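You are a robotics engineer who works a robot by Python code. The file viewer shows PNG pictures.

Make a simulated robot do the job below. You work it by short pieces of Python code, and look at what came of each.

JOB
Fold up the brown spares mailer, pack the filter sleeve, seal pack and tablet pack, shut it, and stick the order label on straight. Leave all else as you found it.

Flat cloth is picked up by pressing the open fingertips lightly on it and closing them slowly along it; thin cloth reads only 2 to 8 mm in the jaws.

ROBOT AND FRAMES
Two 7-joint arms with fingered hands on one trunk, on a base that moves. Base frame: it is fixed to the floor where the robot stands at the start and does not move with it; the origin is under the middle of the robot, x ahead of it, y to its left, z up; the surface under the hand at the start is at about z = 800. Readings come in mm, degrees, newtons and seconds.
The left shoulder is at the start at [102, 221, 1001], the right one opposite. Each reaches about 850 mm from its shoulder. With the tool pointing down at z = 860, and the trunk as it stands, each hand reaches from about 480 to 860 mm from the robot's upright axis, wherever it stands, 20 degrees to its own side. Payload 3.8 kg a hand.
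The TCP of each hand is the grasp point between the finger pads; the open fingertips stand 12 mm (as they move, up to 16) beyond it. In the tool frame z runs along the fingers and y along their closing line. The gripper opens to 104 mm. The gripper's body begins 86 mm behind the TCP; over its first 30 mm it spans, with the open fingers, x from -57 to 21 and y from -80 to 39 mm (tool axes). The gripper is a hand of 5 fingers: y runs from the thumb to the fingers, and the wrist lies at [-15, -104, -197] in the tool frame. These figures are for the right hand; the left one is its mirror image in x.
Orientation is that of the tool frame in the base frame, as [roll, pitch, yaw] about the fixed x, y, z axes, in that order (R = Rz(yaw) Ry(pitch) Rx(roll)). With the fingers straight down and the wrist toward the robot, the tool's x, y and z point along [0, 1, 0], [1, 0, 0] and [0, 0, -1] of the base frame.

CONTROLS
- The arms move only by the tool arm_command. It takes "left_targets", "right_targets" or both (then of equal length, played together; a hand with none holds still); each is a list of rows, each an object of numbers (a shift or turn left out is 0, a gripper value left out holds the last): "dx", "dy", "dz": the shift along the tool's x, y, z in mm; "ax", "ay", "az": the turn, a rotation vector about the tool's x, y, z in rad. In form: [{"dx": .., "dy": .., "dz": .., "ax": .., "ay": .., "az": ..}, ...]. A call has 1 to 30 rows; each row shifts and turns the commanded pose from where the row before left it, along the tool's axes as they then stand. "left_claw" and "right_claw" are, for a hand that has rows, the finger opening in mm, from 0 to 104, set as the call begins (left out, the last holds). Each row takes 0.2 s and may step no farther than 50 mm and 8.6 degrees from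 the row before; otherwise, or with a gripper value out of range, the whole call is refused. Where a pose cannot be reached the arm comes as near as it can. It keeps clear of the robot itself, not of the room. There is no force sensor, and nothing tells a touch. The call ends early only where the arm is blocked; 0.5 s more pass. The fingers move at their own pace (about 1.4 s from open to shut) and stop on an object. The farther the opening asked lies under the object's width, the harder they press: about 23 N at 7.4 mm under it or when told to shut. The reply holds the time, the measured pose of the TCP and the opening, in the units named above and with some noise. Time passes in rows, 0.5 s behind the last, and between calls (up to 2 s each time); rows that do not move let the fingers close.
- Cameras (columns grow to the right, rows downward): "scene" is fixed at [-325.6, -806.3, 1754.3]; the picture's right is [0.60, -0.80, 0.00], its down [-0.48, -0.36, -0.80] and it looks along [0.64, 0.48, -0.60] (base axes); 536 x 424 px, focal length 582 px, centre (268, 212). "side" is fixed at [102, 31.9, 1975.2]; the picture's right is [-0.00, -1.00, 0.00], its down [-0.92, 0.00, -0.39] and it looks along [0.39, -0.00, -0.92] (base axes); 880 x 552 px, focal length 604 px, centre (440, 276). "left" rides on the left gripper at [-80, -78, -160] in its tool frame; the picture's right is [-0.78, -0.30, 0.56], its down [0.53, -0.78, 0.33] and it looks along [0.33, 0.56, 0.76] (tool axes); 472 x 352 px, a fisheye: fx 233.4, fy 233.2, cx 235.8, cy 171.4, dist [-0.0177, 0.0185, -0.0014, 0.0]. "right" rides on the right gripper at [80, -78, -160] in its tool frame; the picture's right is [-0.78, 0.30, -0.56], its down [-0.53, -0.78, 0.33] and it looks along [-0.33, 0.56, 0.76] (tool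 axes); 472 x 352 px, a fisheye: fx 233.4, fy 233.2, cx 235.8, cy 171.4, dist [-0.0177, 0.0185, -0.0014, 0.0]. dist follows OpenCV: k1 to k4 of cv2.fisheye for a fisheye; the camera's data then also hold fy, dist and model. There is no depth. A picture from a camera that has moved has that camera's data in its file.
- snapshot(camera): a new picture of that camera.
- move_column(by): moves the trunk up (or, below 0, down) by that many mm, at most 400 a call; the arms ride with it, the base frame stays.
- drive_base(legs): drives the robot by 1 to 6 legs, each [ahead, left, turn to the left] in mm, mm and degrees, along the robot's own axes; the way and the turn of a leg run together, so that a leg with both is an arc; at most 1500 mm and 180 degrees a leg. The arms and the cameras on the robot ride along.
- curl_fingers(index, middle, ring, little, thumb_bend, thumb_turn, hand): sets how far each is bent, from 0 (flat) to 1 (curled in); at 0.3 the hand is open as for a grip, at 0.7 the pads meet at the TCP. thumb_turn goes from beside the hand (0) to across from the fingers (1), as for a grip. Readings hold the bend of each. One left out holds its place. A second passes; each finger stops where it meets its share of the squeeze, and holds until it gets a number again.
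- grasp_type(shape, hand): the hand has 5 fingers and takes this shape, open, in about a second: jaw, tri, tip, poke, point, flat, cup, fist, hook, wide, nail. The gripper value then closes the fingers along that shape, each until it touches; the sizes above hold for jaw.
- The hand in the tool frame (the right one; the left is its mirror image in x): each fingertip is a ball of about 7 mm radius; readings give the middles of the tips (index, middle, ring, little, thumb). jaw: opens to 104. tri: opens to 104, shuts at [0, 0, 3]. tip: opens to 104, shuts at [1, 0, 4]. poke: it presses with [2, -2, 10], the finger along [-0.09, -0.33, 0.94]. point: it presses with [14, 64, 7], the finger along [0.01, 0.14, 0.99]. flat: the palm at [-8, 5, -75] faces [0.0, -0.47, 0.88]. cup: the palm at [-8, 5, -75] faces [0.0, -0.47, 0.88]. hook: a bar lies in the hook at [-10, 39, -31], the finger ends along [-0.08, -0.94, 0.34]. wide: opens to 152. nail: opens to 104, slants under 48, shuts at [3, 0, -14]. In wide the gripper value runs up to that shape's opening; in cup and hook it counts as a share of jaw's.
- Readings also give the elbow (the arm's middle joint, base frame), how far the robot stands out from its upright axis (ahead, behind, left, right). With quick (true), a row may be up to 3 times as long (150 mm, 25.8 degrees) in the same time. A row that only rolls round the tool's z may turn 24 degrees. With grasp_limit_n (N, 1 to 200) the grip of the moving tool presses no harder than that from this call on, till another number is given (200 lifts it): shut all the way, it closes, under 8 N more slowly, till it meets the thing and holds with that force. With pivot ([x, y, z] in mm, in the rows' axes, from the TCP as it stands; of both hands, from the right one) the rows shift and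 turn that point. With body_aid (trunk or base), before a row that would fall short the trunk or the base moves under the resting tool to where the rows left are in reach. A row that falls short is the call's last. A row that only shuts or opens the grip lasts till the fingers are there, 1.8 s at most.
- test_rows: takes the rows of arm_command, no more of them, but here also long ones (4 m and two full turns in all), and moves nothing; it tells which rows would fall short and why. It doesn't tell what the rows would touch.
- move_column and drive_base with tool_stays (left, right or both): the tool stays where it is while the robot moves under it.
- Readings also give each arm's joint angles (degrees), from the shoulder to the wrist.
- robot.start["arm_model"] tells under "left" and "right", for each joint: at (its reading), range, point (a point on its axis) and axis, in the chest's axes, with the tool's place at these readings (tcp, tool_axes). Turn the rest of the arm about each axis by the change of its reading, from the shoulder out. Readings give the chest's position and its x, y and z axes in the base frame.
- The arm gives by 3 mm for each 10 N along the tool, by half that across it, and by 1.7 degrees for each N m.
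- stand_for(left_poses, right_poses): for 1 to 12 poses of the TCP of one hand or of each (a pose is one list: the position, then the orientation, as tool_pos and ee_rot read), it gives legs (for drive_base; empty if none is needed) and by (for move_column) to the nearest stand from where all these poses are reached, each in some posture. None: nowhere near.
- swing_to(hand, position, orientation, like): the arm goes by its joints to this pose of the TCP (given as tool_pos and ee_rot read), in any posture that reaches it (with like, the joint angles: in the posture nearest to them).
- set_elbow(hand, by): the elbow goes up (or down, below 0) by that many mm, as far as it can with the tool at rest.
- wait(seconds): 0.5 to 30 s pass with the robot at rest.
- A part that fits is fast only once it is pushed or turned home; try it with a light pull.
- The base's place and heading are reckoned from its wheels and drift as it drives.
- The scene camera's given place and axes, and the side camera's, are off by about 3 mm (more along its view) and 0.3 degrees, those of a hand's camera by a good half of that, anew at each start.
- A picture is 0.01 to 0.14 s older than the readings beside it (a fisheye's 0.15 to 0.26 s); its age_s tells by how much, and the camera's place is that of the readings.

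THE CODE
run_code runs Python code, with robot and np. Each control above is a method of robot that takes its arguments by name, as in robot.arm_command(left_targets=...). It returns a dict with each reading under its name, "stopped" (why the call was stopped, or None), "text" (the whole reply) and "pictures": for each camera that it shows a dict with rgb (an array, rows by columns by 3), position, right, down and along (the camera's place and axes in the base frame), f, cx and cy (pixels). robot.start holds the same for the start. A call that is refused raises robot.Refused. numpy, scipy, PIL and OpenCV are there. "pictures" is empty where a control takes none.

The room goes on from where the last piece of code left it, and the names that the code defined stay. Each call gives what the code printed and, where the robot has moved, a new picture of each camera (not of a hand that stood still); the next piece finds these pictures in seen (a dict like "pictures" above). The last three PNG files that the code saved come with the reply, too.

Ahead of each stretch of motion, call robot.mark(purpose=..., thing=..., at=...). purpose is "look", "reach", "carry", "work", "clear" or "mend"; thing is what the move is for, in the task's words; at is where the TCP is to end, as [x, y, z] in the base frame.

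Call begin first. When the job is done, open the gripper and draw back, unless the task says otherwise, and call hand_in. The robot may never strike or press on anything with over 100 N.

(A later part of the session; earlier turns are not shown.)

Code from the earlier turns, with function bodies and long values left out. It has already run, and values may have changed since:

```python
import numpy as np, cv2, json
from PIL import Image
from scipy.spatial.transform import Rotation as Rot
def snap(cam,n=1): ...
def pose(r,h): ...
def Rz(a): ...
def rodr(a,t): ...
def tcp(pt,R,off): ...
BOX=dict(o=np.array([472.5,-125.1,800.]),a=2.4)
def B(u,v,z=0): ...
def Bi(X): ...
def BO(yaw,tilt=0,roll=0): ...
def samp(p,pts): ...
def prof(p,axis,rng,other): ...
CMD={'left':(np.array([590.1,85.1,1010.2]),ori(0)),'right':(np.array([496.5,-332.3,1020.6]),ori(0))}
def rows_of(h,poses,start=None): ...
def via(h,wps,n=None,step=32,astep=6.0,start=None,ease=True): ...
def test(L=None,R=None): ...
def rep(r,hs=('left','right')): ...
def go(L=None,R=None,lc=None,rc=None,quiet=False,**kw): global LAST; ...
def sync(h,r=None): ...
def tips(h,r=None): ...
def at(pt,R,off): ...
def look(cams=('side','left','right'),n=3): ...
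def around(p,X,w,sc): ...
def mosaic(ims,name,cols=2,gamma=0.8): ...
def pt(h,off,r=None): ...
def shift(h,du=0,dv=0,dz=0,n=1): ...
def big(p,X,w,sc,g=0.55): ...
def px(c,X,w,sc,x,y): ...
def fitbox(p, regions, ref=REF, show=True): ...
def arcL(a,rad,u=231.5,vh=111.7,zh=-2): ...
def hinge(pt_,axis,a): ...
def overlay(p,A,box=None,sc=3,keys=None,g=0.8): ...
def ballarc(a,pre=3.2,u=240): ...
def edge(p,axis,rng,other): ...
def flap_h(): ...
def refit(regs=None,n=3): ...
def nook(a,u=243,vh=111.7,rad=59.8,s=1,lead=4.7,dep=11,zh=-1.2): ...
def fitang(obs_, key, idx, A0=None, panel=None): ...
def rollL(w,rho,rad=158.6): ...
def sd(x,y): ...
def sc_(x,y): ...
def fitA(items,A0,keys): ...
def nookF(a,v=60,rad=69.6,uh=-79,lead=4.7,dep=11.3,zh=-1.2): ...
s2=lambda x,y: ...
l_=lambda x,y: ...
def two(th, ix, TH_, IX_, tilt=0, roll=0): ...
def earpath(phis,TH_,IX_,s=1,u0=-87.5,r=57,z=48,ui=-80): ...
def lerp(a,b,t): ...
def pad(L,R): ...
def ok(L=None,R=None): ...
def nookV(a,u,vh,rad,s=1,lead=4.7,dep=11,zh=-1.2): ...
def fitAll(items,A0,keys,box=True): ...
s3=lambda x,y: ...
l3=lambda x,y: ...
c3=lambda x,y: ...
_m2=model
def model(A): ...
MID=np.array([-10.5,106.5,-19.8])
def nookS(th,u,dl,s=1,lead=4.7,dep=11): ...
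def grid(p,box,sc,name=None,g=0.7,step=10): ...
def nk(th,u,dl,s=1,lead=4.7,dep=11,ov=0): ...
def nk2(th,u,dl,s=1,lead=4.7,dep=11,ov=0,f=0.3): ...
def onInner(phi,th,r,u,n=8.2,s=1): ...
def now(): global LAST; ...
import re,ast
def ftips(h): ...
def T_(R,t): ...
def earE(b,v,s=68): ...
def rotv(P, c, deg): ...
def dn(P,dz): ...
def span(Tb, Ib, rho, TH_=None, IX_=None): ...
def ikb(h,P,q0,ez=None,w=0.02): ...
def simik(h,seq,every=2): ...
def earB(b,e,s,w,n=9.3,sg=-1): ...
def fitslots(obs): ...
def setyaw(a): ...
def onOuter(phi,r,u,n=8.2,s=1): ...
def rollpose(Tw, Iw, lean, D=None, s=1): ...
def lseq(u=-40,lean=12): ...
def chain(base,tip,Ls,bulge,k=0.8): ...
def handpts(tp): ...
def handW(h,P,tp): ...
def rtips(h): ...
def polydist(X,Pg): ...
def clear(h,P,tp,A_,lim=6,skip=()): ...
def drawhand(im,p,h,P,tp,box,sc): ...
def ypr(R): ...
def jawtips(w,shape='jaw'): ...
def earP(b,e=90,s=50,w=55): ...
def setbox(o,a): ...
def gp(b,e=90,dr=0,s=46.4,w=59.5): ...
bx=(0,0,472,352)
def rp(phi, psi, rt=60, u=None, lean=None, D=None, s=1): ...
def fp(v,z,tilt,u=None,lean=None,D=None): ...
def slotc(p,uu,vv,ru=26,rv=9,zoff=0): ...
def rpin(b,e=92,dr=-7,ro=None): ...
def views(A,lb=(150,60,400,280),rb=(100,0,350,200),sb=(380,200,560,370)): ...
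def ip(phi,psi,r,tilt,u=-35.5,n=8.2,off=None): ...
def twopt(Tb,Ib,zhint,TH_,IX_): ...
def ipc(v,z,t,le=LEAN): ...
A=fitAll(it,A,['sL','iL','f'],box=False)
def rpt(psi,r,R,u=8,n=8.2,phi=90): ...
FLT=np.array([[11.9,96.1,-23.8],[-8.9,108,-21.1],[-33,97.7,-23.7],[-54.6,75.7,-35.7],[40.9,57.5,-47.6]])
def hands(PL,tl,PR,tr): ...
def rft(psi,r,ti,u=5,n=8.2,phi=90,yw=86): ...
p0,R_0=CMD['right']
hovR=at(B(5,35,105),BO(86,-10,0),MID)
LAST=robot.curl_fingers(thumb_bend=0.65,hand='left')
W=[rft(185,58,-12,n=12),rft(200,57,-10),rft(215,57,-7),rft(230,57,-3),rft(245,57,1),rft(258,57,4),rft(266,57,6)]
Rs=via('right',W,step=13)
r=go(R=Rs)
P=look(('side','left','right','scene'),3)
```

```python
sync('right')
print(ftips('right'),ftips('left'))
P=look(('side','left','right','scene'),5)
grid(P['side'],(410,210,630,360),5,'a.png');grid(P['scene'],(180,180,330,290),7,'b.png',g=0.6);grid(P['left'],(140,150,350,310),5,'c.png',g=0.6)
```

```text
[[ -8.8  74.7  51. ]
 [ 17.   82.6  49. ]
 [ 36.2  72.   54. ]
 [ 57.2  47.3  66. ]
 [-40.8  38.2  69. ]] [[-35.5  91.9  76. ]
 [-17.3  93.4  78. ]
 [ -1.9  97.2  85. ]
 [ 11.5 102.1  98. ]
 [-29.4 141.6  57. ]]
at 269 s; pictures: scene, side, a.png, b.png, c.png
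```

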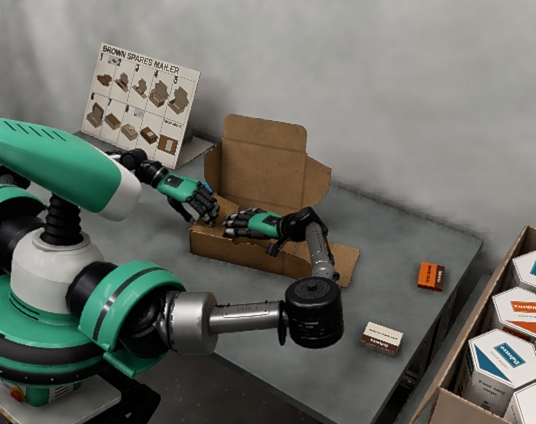

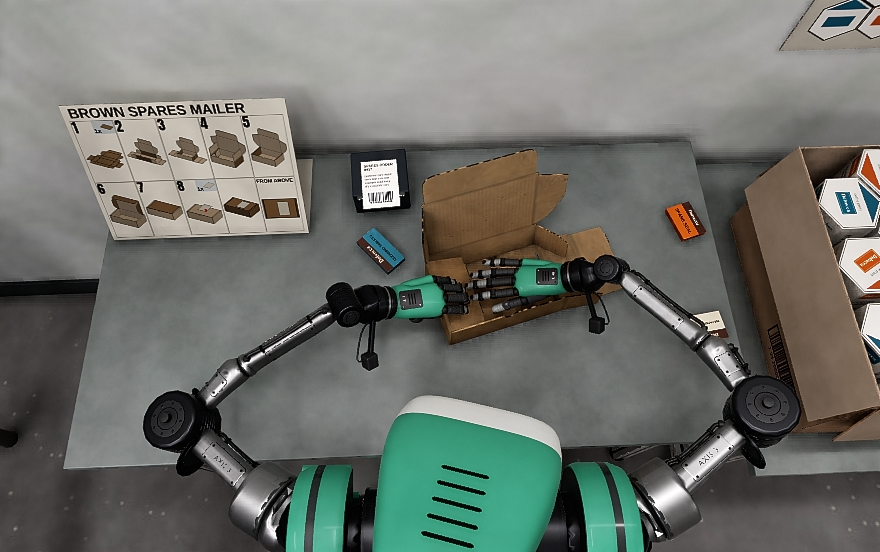

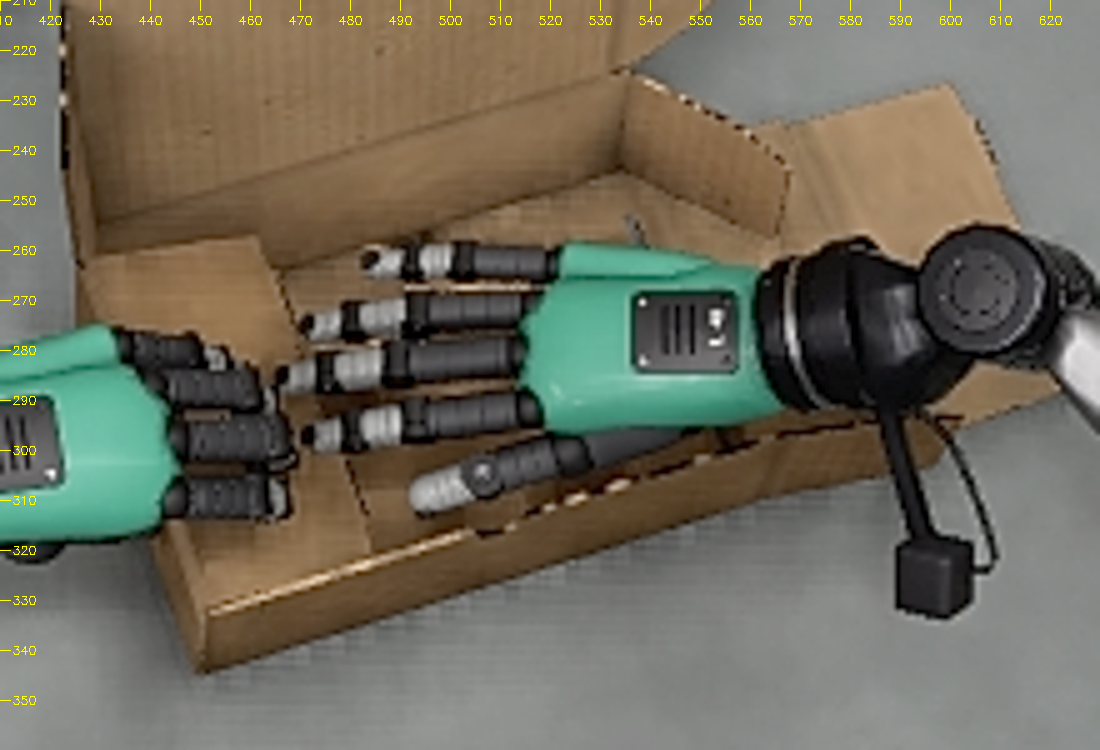

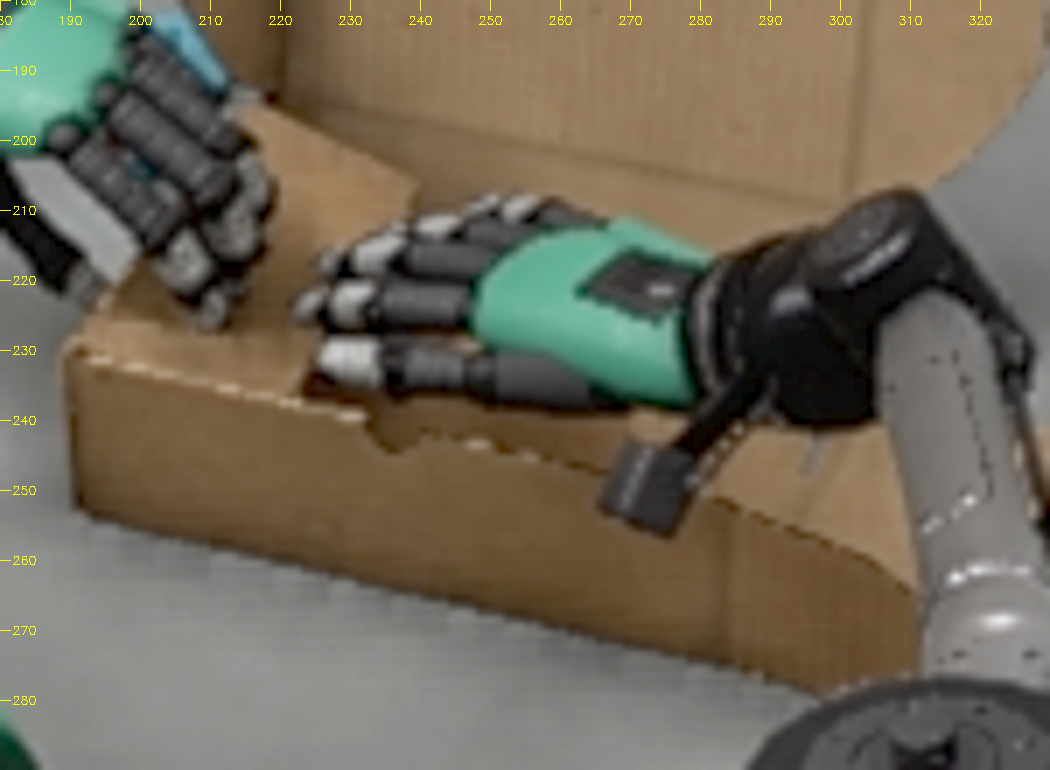

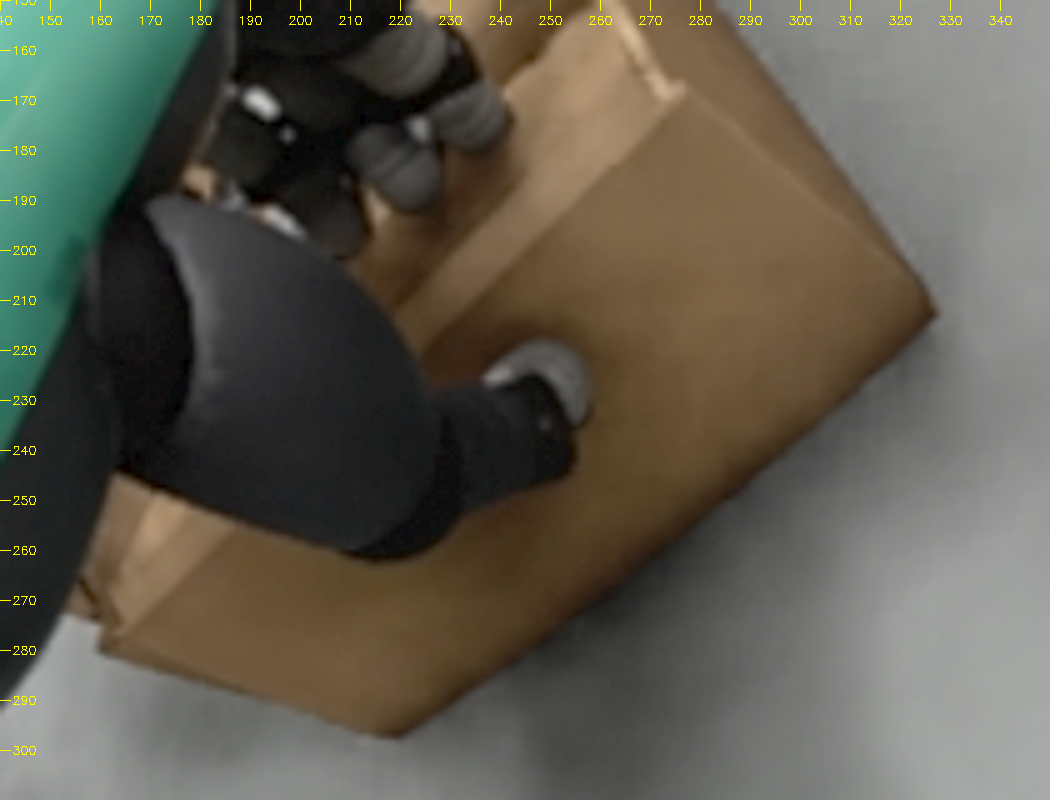

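```python
r=robot.snapshot(camera='right');print(r['text'])
rt=robot.test_rows(right_targets=[{'dx':0.0}],left_targets=[{'dx':0.0}]);print(rt['text'],rt.keys())
def cmdpose(h):
    r=robot.test_rows(**{h+'_targets':[{'dx':0.0}]});m=re.search(r'\(base frame\): (\[\[.*?\]\])',r['text']);Wp=np.array(ast.literal_eval(m.group(1)))
    T=np.array(LAST[h+'_fingertips']);R_,_=Rot.align_vectors(Wp-Wp.mean(0),T-T.mean(0));R_=R_.as_matrix();return (Wp.mean(0)-R_@T.mean(0),R_)
for h in ('left','right'):
    c=cmdpose(h);m=pose(LAST,h);print(h,Bi(c[0]),ypr(c[1]),Bi(m[0]),ypr(m[1]))
for Pq in Rs[-5:]: print(Bi(Pq[0]),ypr(Pq[1]),Bi(Pq[0]+Pq[1]@MID))
```

```text
taken
every row is in reach
left fingertips at the last pose, as now bent (base frame): [[491.0, -17.0, 876.0], [509.0, -14.0, 878.0], [524.0, -9.0, 885.0], [537.0, -3.0, 898.0], [493.0, 33.0, 857.0]]
right fingertips at the last pose, as now bent (base frame): [[519.0, -32.0, 851.0], [544.0, -22.0, 849.0], [564.0, -31.0, 854.0], [587.0, -54.0, 866.0], [490.0, -71.0, 869.0]] dict_keys(['stopped', 'text', 'every row is in reach', 'left fingertips at the last pose, as now bent (base frame)', 'right fingertips at the last pose, as now bent (base frame)', 'pictures'])
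left [-28.8 128.8  65. ] [-90.5  24.4   9.5] [-29.4 130.   65.2] [-89.5  24.1   9.9]
right [-4.4 -9.6  9.7] [83.1 14.7 -1.3] [ 0.3 -9.2 22.3] [82.9 18.8 -2.1]
[-12.9 -24.    8.3] [86. -0.  0.] [ 5.  81.5 28.1]
[-12.9 -17.2   0.4] [86.   1.8 -0. ] [ 5.  87.6 23.6]
[-12.8 -10.6  -5.7] [86.   3.4 -0. ] [ 5.  93.5 20.3]
[-12.8  -4.7 -10.6] [86.   4.7  0. ] [ 5.  98.8 17.9]
[-12.7   1.  -14.6] [86.  6. -0.] [  5.  103.8  16.3]
at 269 s; pictures: scene, side
```

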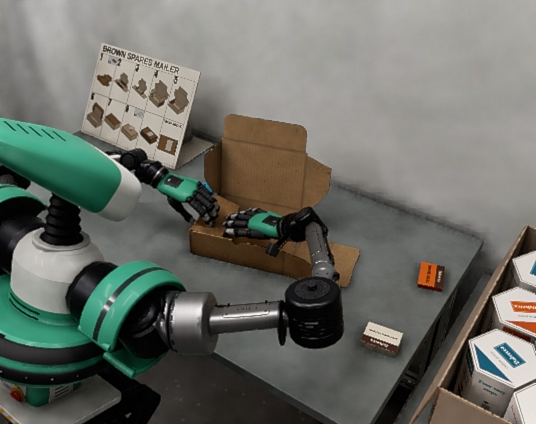

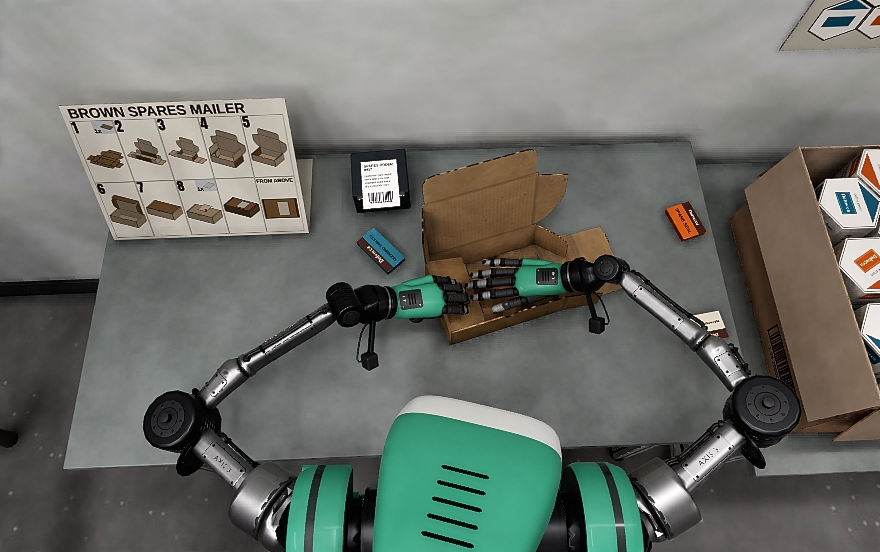

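```python
CMD['left']=cmdpose('left');CMD['right']=cmdpose('right')
it=[((P['side'],450,344.6),'sL',0),((P['side'],451,332),'sL',1),((P['side'],534,244),'b',0),((P['side'],536,223.7),'b',1),((P['side'],461.3,257),'iL',2),((P['side'],599.5,226.5),'iR',2),((P['side'],566,257.5),'ebR',1),
((P['left'],327,213),'sL',0),((P['left'],277,167),'sL',1),((P['left'],160,280),'sL',2),((P['left'],219,298),'sL',3),((P['scene'],191,252.5),'sL',0),((P['scene'],190,229.5),'sL',1),((P['scene'],240,207),'iL',2)]
A.update(iL=110,f=90,b=86);BOX['a']=18
A=fitAll(it,A,['sL','iL','b','ebR'],box=True)
print(tips('left'),tips('right'),ypr(CMD['left'][1]),ypr(CMD['right'][1]))
M=model(A);n=np.cross(M['iL'][1]-M['iL'][0],M['iL'][3]-M['iL'][0]);n/=np.linalg.norm(n);print(n,M['iL'],(tips('left')-M['iL'][0])@n,(tips('right')-M['iL'][0])@n)
overlay(P['left'],A,(100,60,400,320),3.5).save('a.png');overlay(P['right'],A,(100,30,400,290),3.5,g=0.55).save('b.png');overlay(P['side'],A,(400,130,660,360),4).save('c.png')
```

```text
{'o': array([559.8, -81.2, 800. ]), 'a': np.float64(17.93498560853943)} {'dL': 76, 'b': 80.8, 'l': -3, 'f': 90, 'efL': 90, 'efR': -8, 'ebL': 90, 'iL': 106.9, 'sL': 90.4, 'ebR': 49.0} res [-0.   0.6 -0.1  2.2 -0.3 -0.1  0.6 -0.2 -0.3  0.   0.7 -0.3 -0.4 -0.2  0.4 -0.6 -1.5  2.   3.1 -1.6 -0.8  1.2  0.1  1.2 -1.   1.3  0.3 -0.1]
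[[-45.4  83.   75.7]
 [-27.1  81.2  78.8]
 [-11.6  81.2  85.2]
 [  2.5  83.   98.2]
 [-29.  130.9  57.1]] [[-19.3  55.7  69. ]
 [  5.7  57.6  68.7]
 [ 22.4  41.9  72.8]
 [ 37.8  12.8  83.7]
 [-60.6  27.4  83.8]] [-103.8   24.4    9.5] [69.8 14.7 -1.3]
[ 0.  -0.3  1. ] [[-76.  116.8  77.6]
 [-74.   49.   56.5]
 [ 74.   49.   56.5]
 [ 76.  116.8  77.6]] [  8.2  11.7  17.8  29.7 -23.8] [10.   9.1 17.7 36.7 32.5]
at 269 s; pictures: scene, side, a.png, b.png, c.png
```

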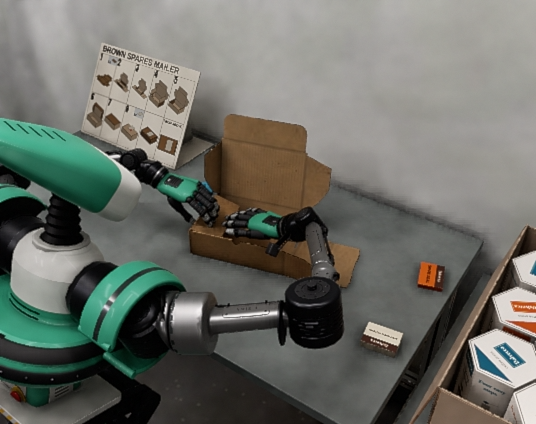

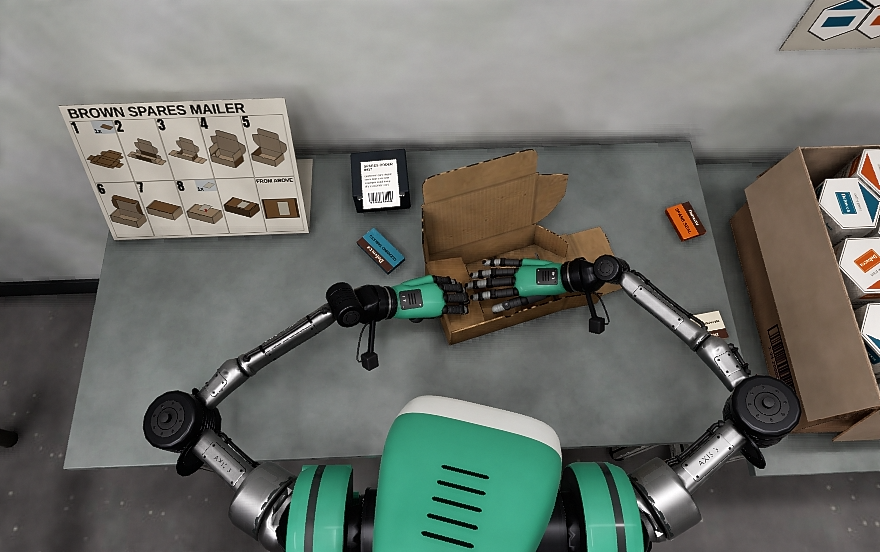

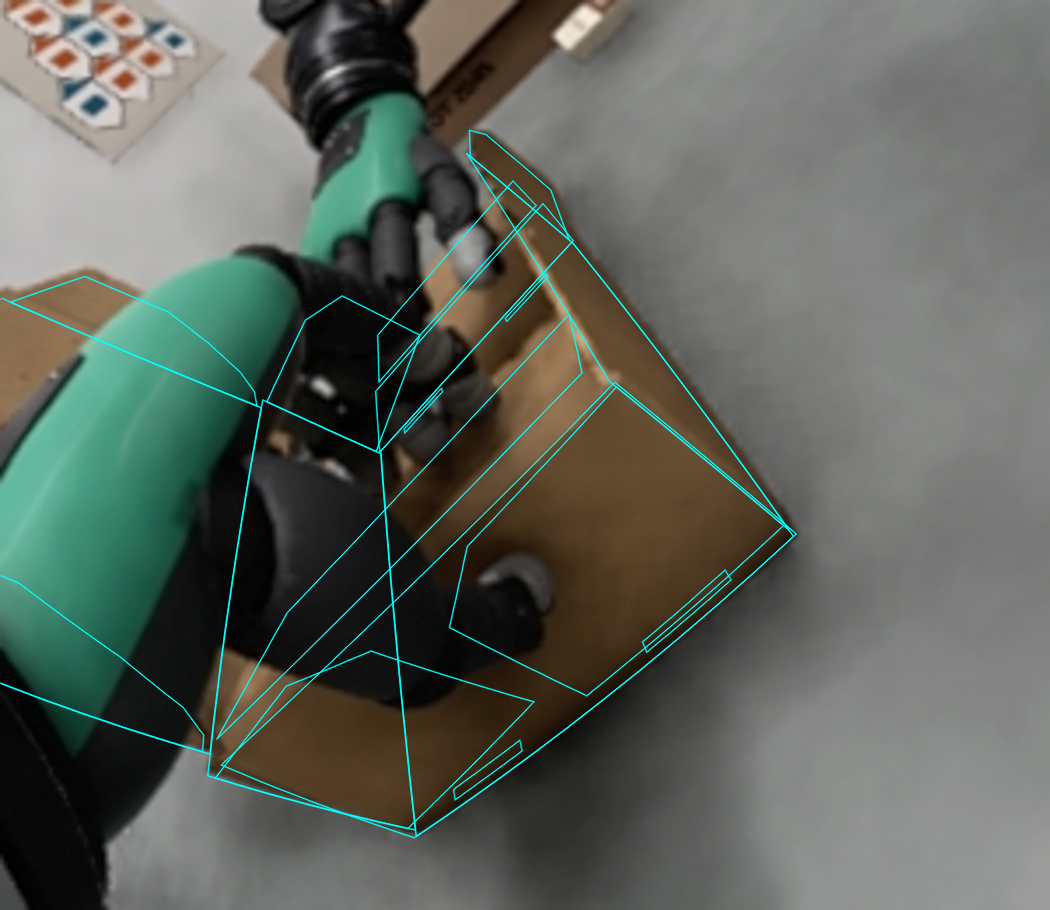

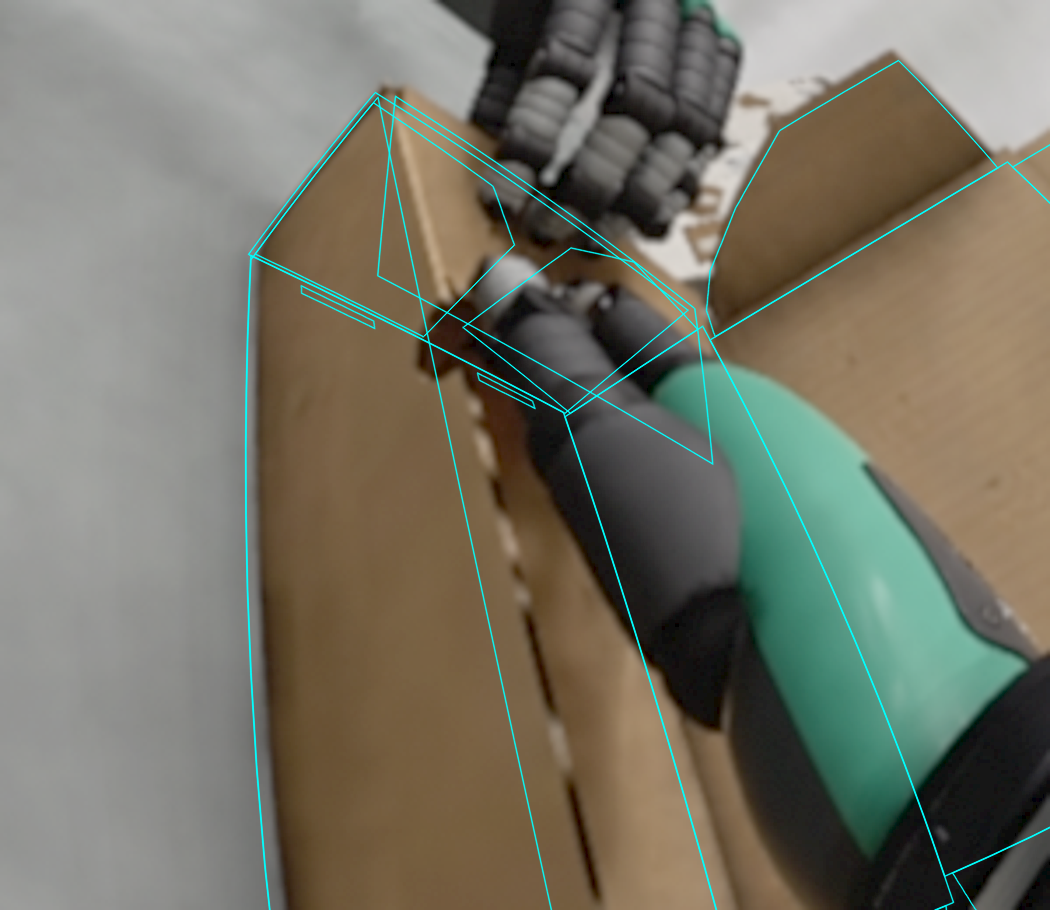

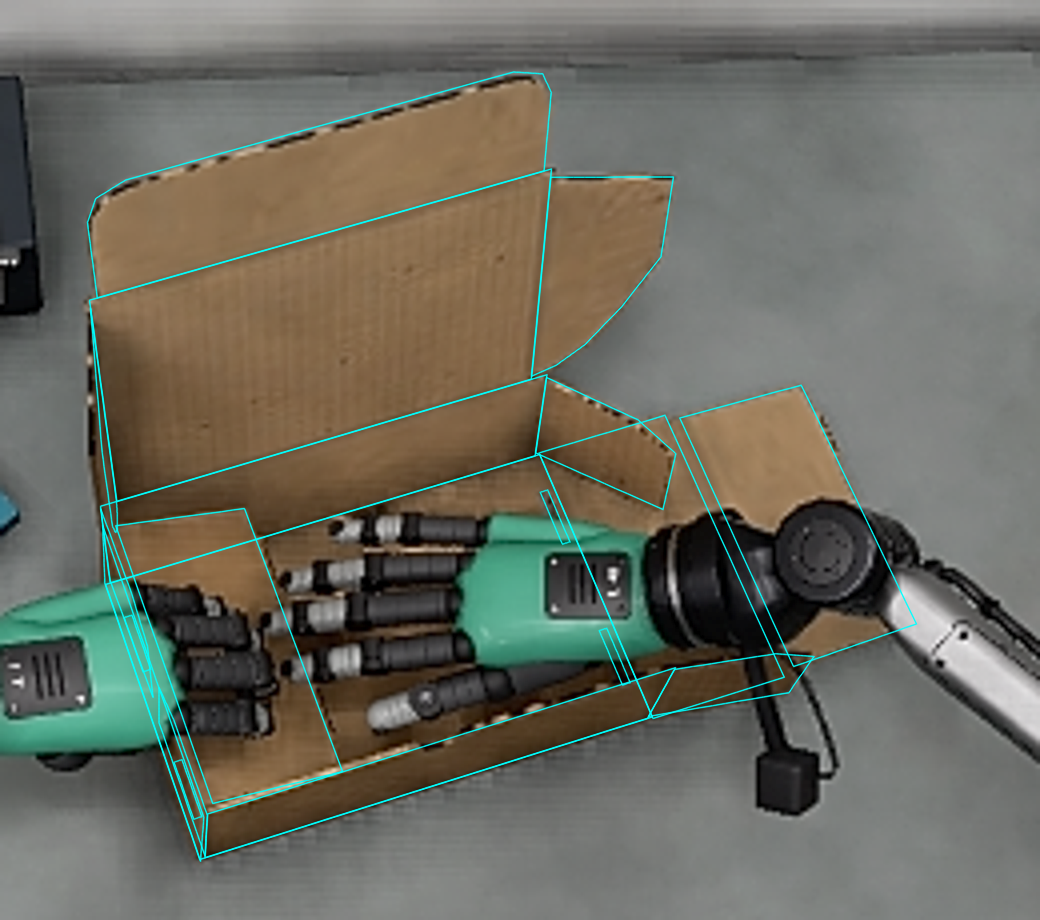

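```python
def rft(psi,r,ti,u=3,n=8.2,phi=90,yw=78): return at(onInner(phi,psi-phi,r,u,n=n),BO(yw,ti,0),MID)
print(Bi(CMD['right'][0]+CMD['right'][1]@MID))
p0,R_0=CMD['right']
hovR=at(B(3,57,100),BO(78,-10,0),MID)
W=[(p0+[0,0,16],R_0),at(B(4,58,84),BO(73,6,-1),MID),hovR]
Rs=via('right',W,step=12,astep=5)
for Pq in Rs: print(Bi(Pq[0]+Pq[1]@MID).round(0),hands(pose(LAST,'left'),rtips('left'),Pq,FLT),clear('right',Pq,FLT,A,8,skip=('iL',)))
if ok(R=Rs):
    robot.mark(purpose='mend',thing='brown spares mailer (left inner wall)',at=hovR[0].round(1).tolist())
    r=go(R=Rs);rep(r,['left']);print(tips('left'),tips('right'))
    P=look(('side','left','right','scene'),5)
    grid(P['right'],(170,30,330,170),6,'a.png',g=0.4);grid(P['side'],(410,210,560,360),6,'b.png');grid(P['scene'],(180,180,280,270),9,'c.png',g=0.45)
```

```text
[ 4.4 64.8 56.1]
[ 4. 65. 63.] 11.0 []
[ 4. 65. 70.] 8.0 []
[ 4. 65. 75.] 6.0 []
[ 4. 61. 79.] 8.0 []
[ 4. 58. 84.] 10.0 []
[ 4. 58. 88.] 9.0 []
[ 4. 57. 92.] 8.0 []
[ 4. 57. 95.] 7.0 []
[ 3. 57. 98.] 7.0 []
[  3.  57. 100.] 6.0 []
t 272.1 stopped: None
  right box [-28.9 -48.9  98.7] err [ 1.5 -1.7 -0.3] rot err [-0.2 -0.1  0.5] w 0.2 q [-38 138  63  90 137 -72 -59] elb [ 305 -400 1118]
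t 272.1 stopped: None
  left box [-29.2 115.7  66.2] err [ 1.8 -0.4  1.2] rot err [-0.2 -0.3  1.1] w 35.7 q [ 91  59 -70 120 108 -40 -37] elb [269 459 957]
[[-43.5  80.9  77. ]
 [-25.2  79.   80.1]
 [ -9.7  79.   86.4]
 [  4.5  81.   99.4]
 [-26.8 125.1  59.7]] [[-21.   50.4 105.4]
 [  3.1  54.3  99.4]
 [ 23.6  42.8 104.5]
 [ 42.1  20.  121.5]
 [-55.6  22.6 135.7]]
at 272 s; pictures: scene, right, side, a.png, b.png, c.png
```

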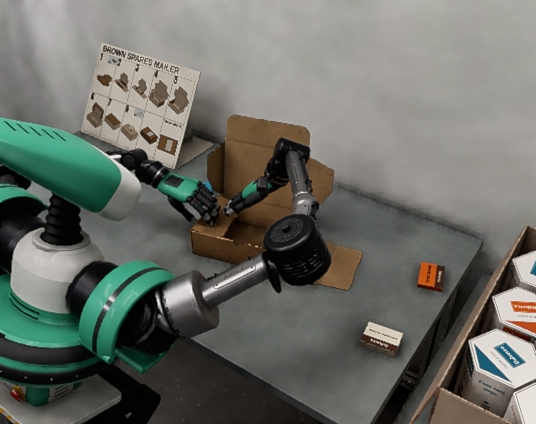

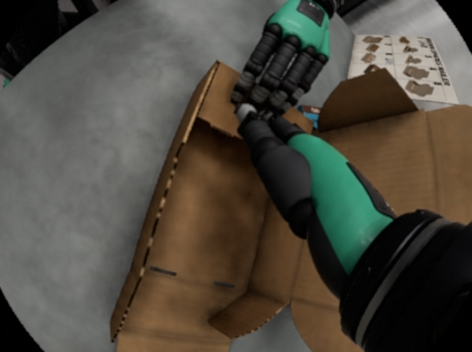

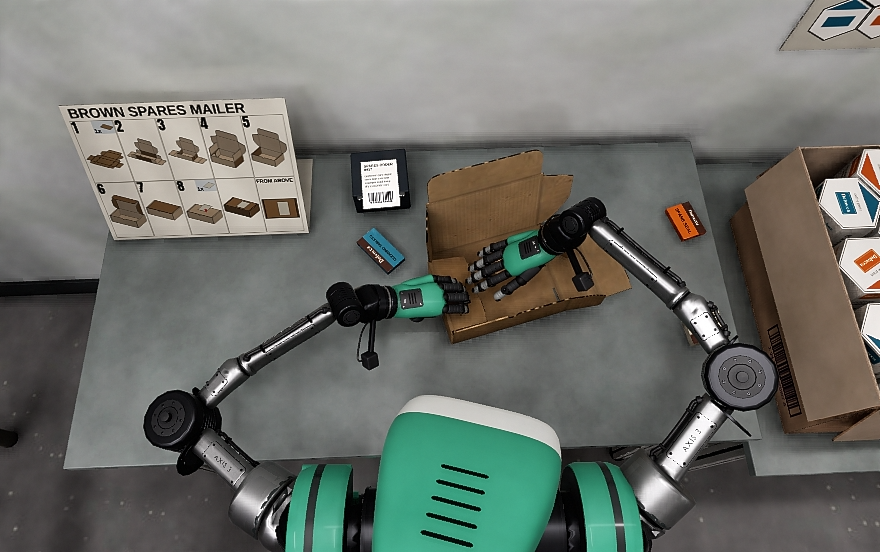

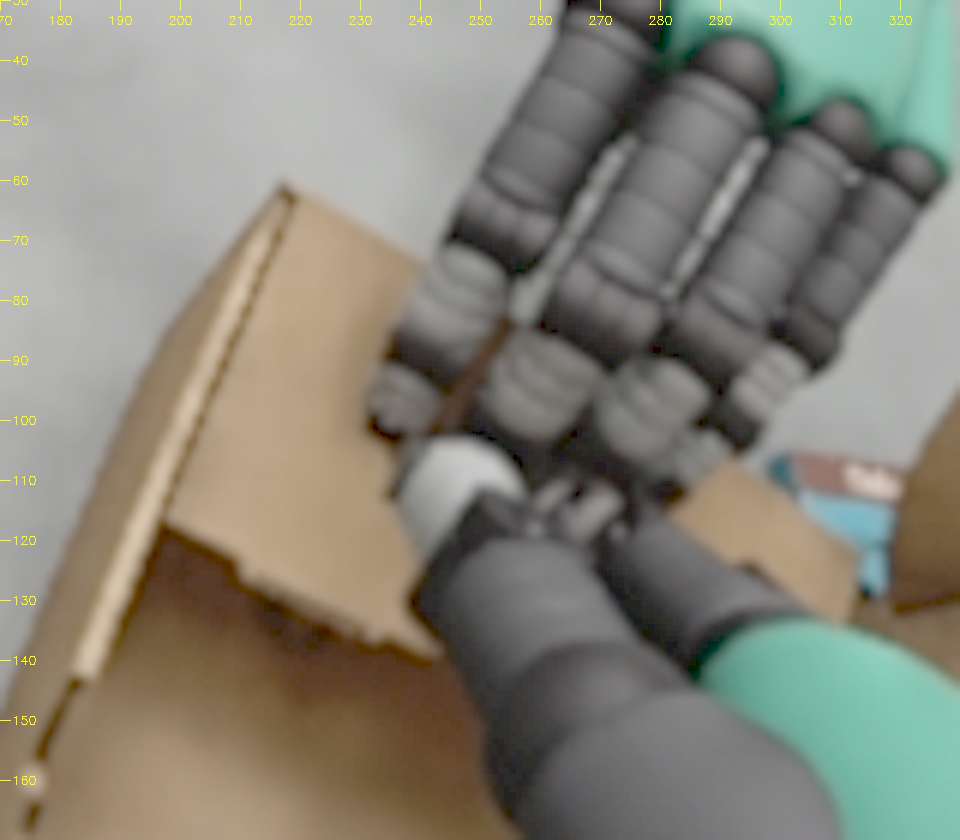

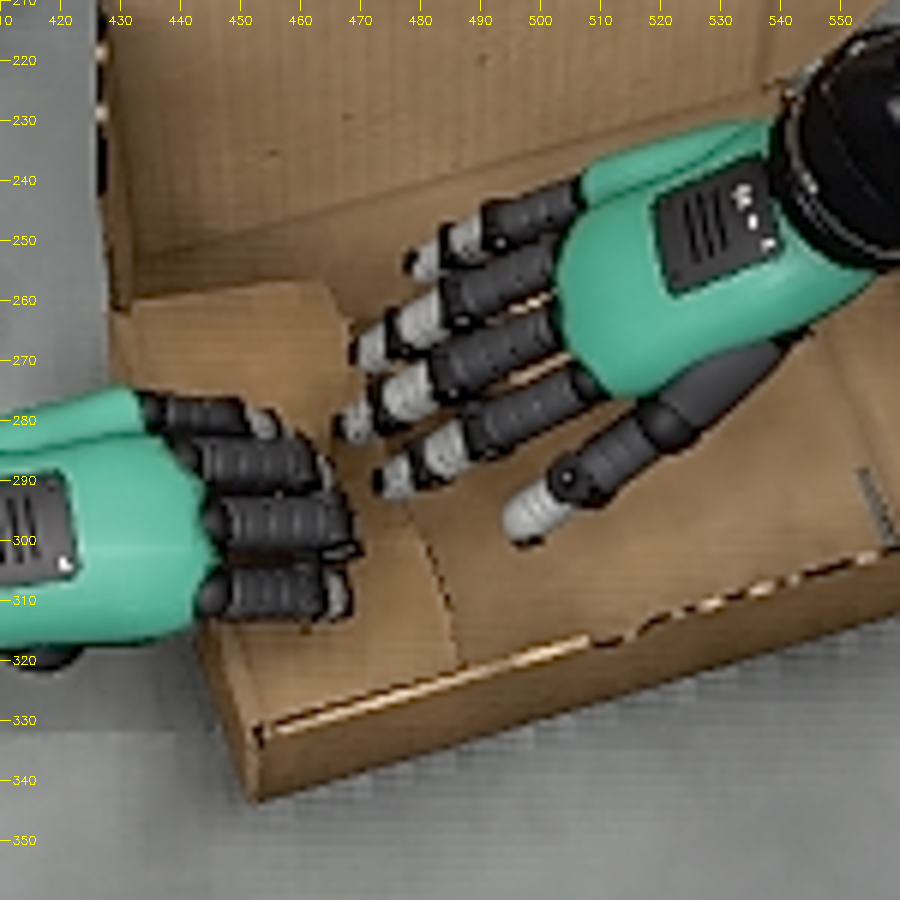

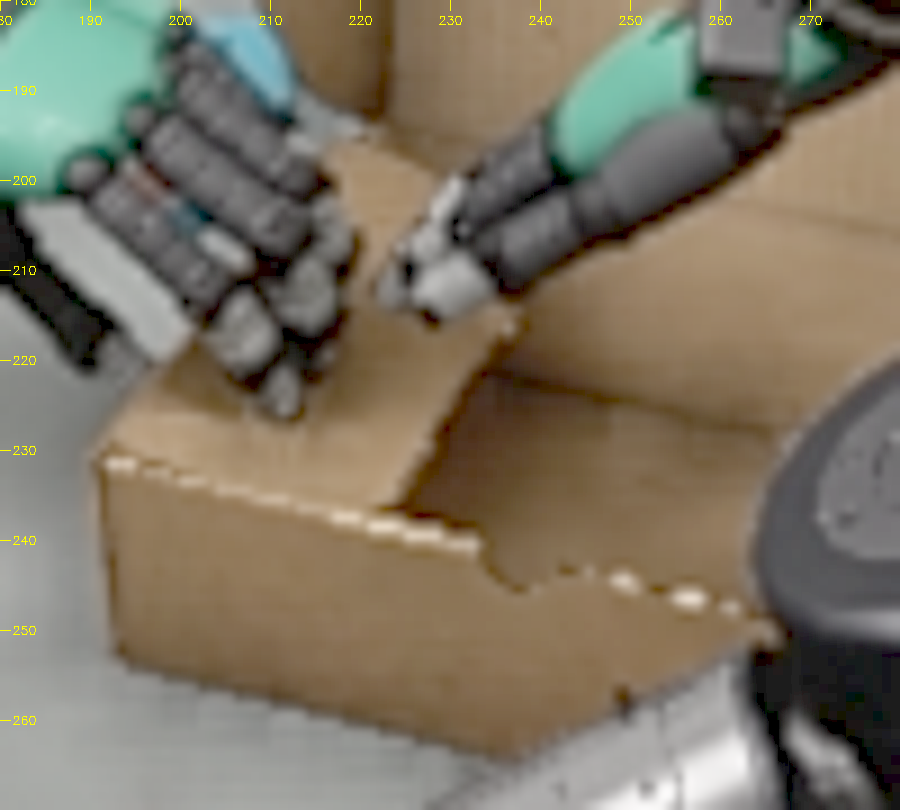

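```python
it=[((P['side'],452.7,343.6),'sL',0),((P['side'],452,331.3),'sL',1),((P['side'],463.7,256.7),'iL',2),((P['side'],486,320.7),'iL',1),
((P['right'],217,60.5),'sL',1),((P['right'],197,117),'iL',1),((P['scene'],193,253),'sL',0),((P['scene'],190.7,230),'sL',1)]
S4=P['side'];print([slotc(S4,-42,-117),slotc(P['right'],-42,-117),slotc(P['right'],42,-117)])
it+=[((P['right'],164,271.5),'slotRc',0),((P['right'],224.5,284.5),'slotRc',1),((P['side'],556,294),'slotRc',0)]
_mm=_m2
def _m2(A):
    O=_mm(A);O['slotRc']=np.array([[-42,-117,0],[42,-117,0],[42,-117.1,0.]]);O['slotLc']=O['slotRc']*[1,-1,1];return O
A=fitAll(it,A,['sL','iL'],box=True)
print(tips('left'),Bi(CMD['left'][0]))
Pr=snap('right',12)
b_=(180,95,260,165)
ims=[overlay(Pr,dict(A,efL=e),b_,8,keys=['efL'],g=0.4) for e in (100,122,140)]
x=np.array(Image.fromarray(Pr['rgb']).crop(b_).resize((640,560),Image.BICUBIC)).astype(float);ims.append(Image.fromarray(np.clip(x*4,0,255).astype(np.uint8)))
mosaic(ims,'a.png',gamma=1)
```

```text
[(np.float64(-47.5), np.float64(-122.5), -20.8), (np.float64(-44.0), np.float64(-122.0), -34.0), (np.float64(38.0), np.float64(-123.5), -17.4)]
{'o': array([561.4, -86.8, 800. ]), 'a': np.float64(16.80403928190401)} {'dL': 76, 'b': 80.8, 'l': -3, 'f': 90, 'efL': 90, 'efR': -8, 'ebL': 90, 'iL': 108.0, 'sL': 89.3, 'ebR': 49.0} res [-1.  -0.1 -0.1  1.4 -0.1 -0.8  0.8  1.3  1.3 -0.1 -0.2  0.2  0.1  0.5 -0.3  0.5 -0.1  0.1  0.8  0.5  0.1  0.4]
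[[-45.   85.8  77. ]
 [-26.7  84.4  80.1]
 [-11.2  84.7  86.4]
 [  3.   86.9  99.4]
 [-29.1 130.4  59.7]] [-32.9 121.9  65. ]
at 272 s; pictures: a.png
```

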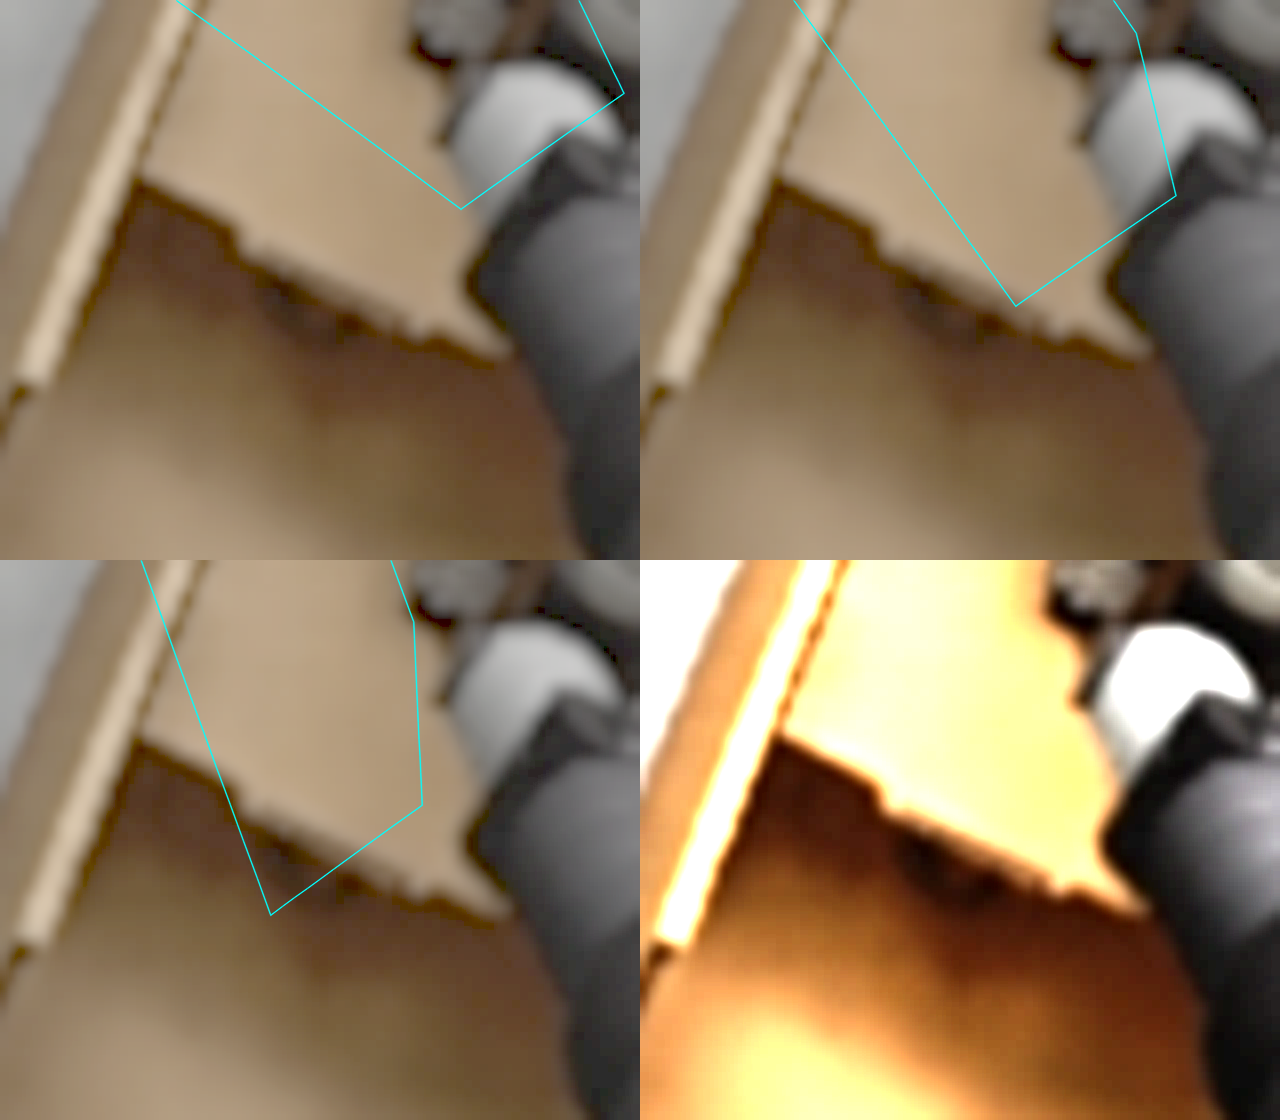

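```python
def rotv(P_,c,deg,axis=(0,-1,0)):
    ax=Rz(BOX['a'])@np.array(axis,float);Q=rodr(ax,np.radians(deg));cw=B(*c);return (cw+Q@(P_[0]-cw),Q@P_[1])
th=Bi(CMD['left'][0]+CMD['left'][1]@np.array(LAST['left_fingertips'][4]));ixo=np.array(LAST['left_fingertips'][0])
Ls=[rotv(CMD['left'],th,d,axis=(-1,0,0)) for d in (3,7,10)]
for Pq in [CMD['left']]+Ls: print(Bi(Pq[0]+Pq[1]@ixo),hands(Pq,rtips('left'),CMD['right'],FLT))
r=go(L=Ls);print(tips('left'))
P=look(('side','left','right','scene'),6)
grid(P['right'],(170,30,330,170),6,'a.png',g=0.4);grid(P['side'],(410,210,560,360),6,'b.png');grid(P['left'],(200,110,360,250),6,'c.png',g=0.6)
```

```text
[-47.2  87.   75.7] 5.0
[-47.2  87.9  78. ] 8.0
[-47.2  89.4  81. ] 12.0
[-47.2  90.6  83.1] 14.0
t 273.2 stopped: None
  left box [-34.  122.   67.1] err [-0.7 -1.5  0.6] rot err [ 0.5 -0.2  0.9] w 30.6 q [ 81  63 -65 122 118 -32 -51] elb [247 468 942]
[[-47.1  90.4  81.3]
 [-29.8  89.5  86.4]
 [-14.   89.4  93. ]
 [  0.1  93.6 105.5]
 [-31.9 128.5  61.8]]
at 273 s; pictures: scene, left, side, a.png, b.png, c.png
```

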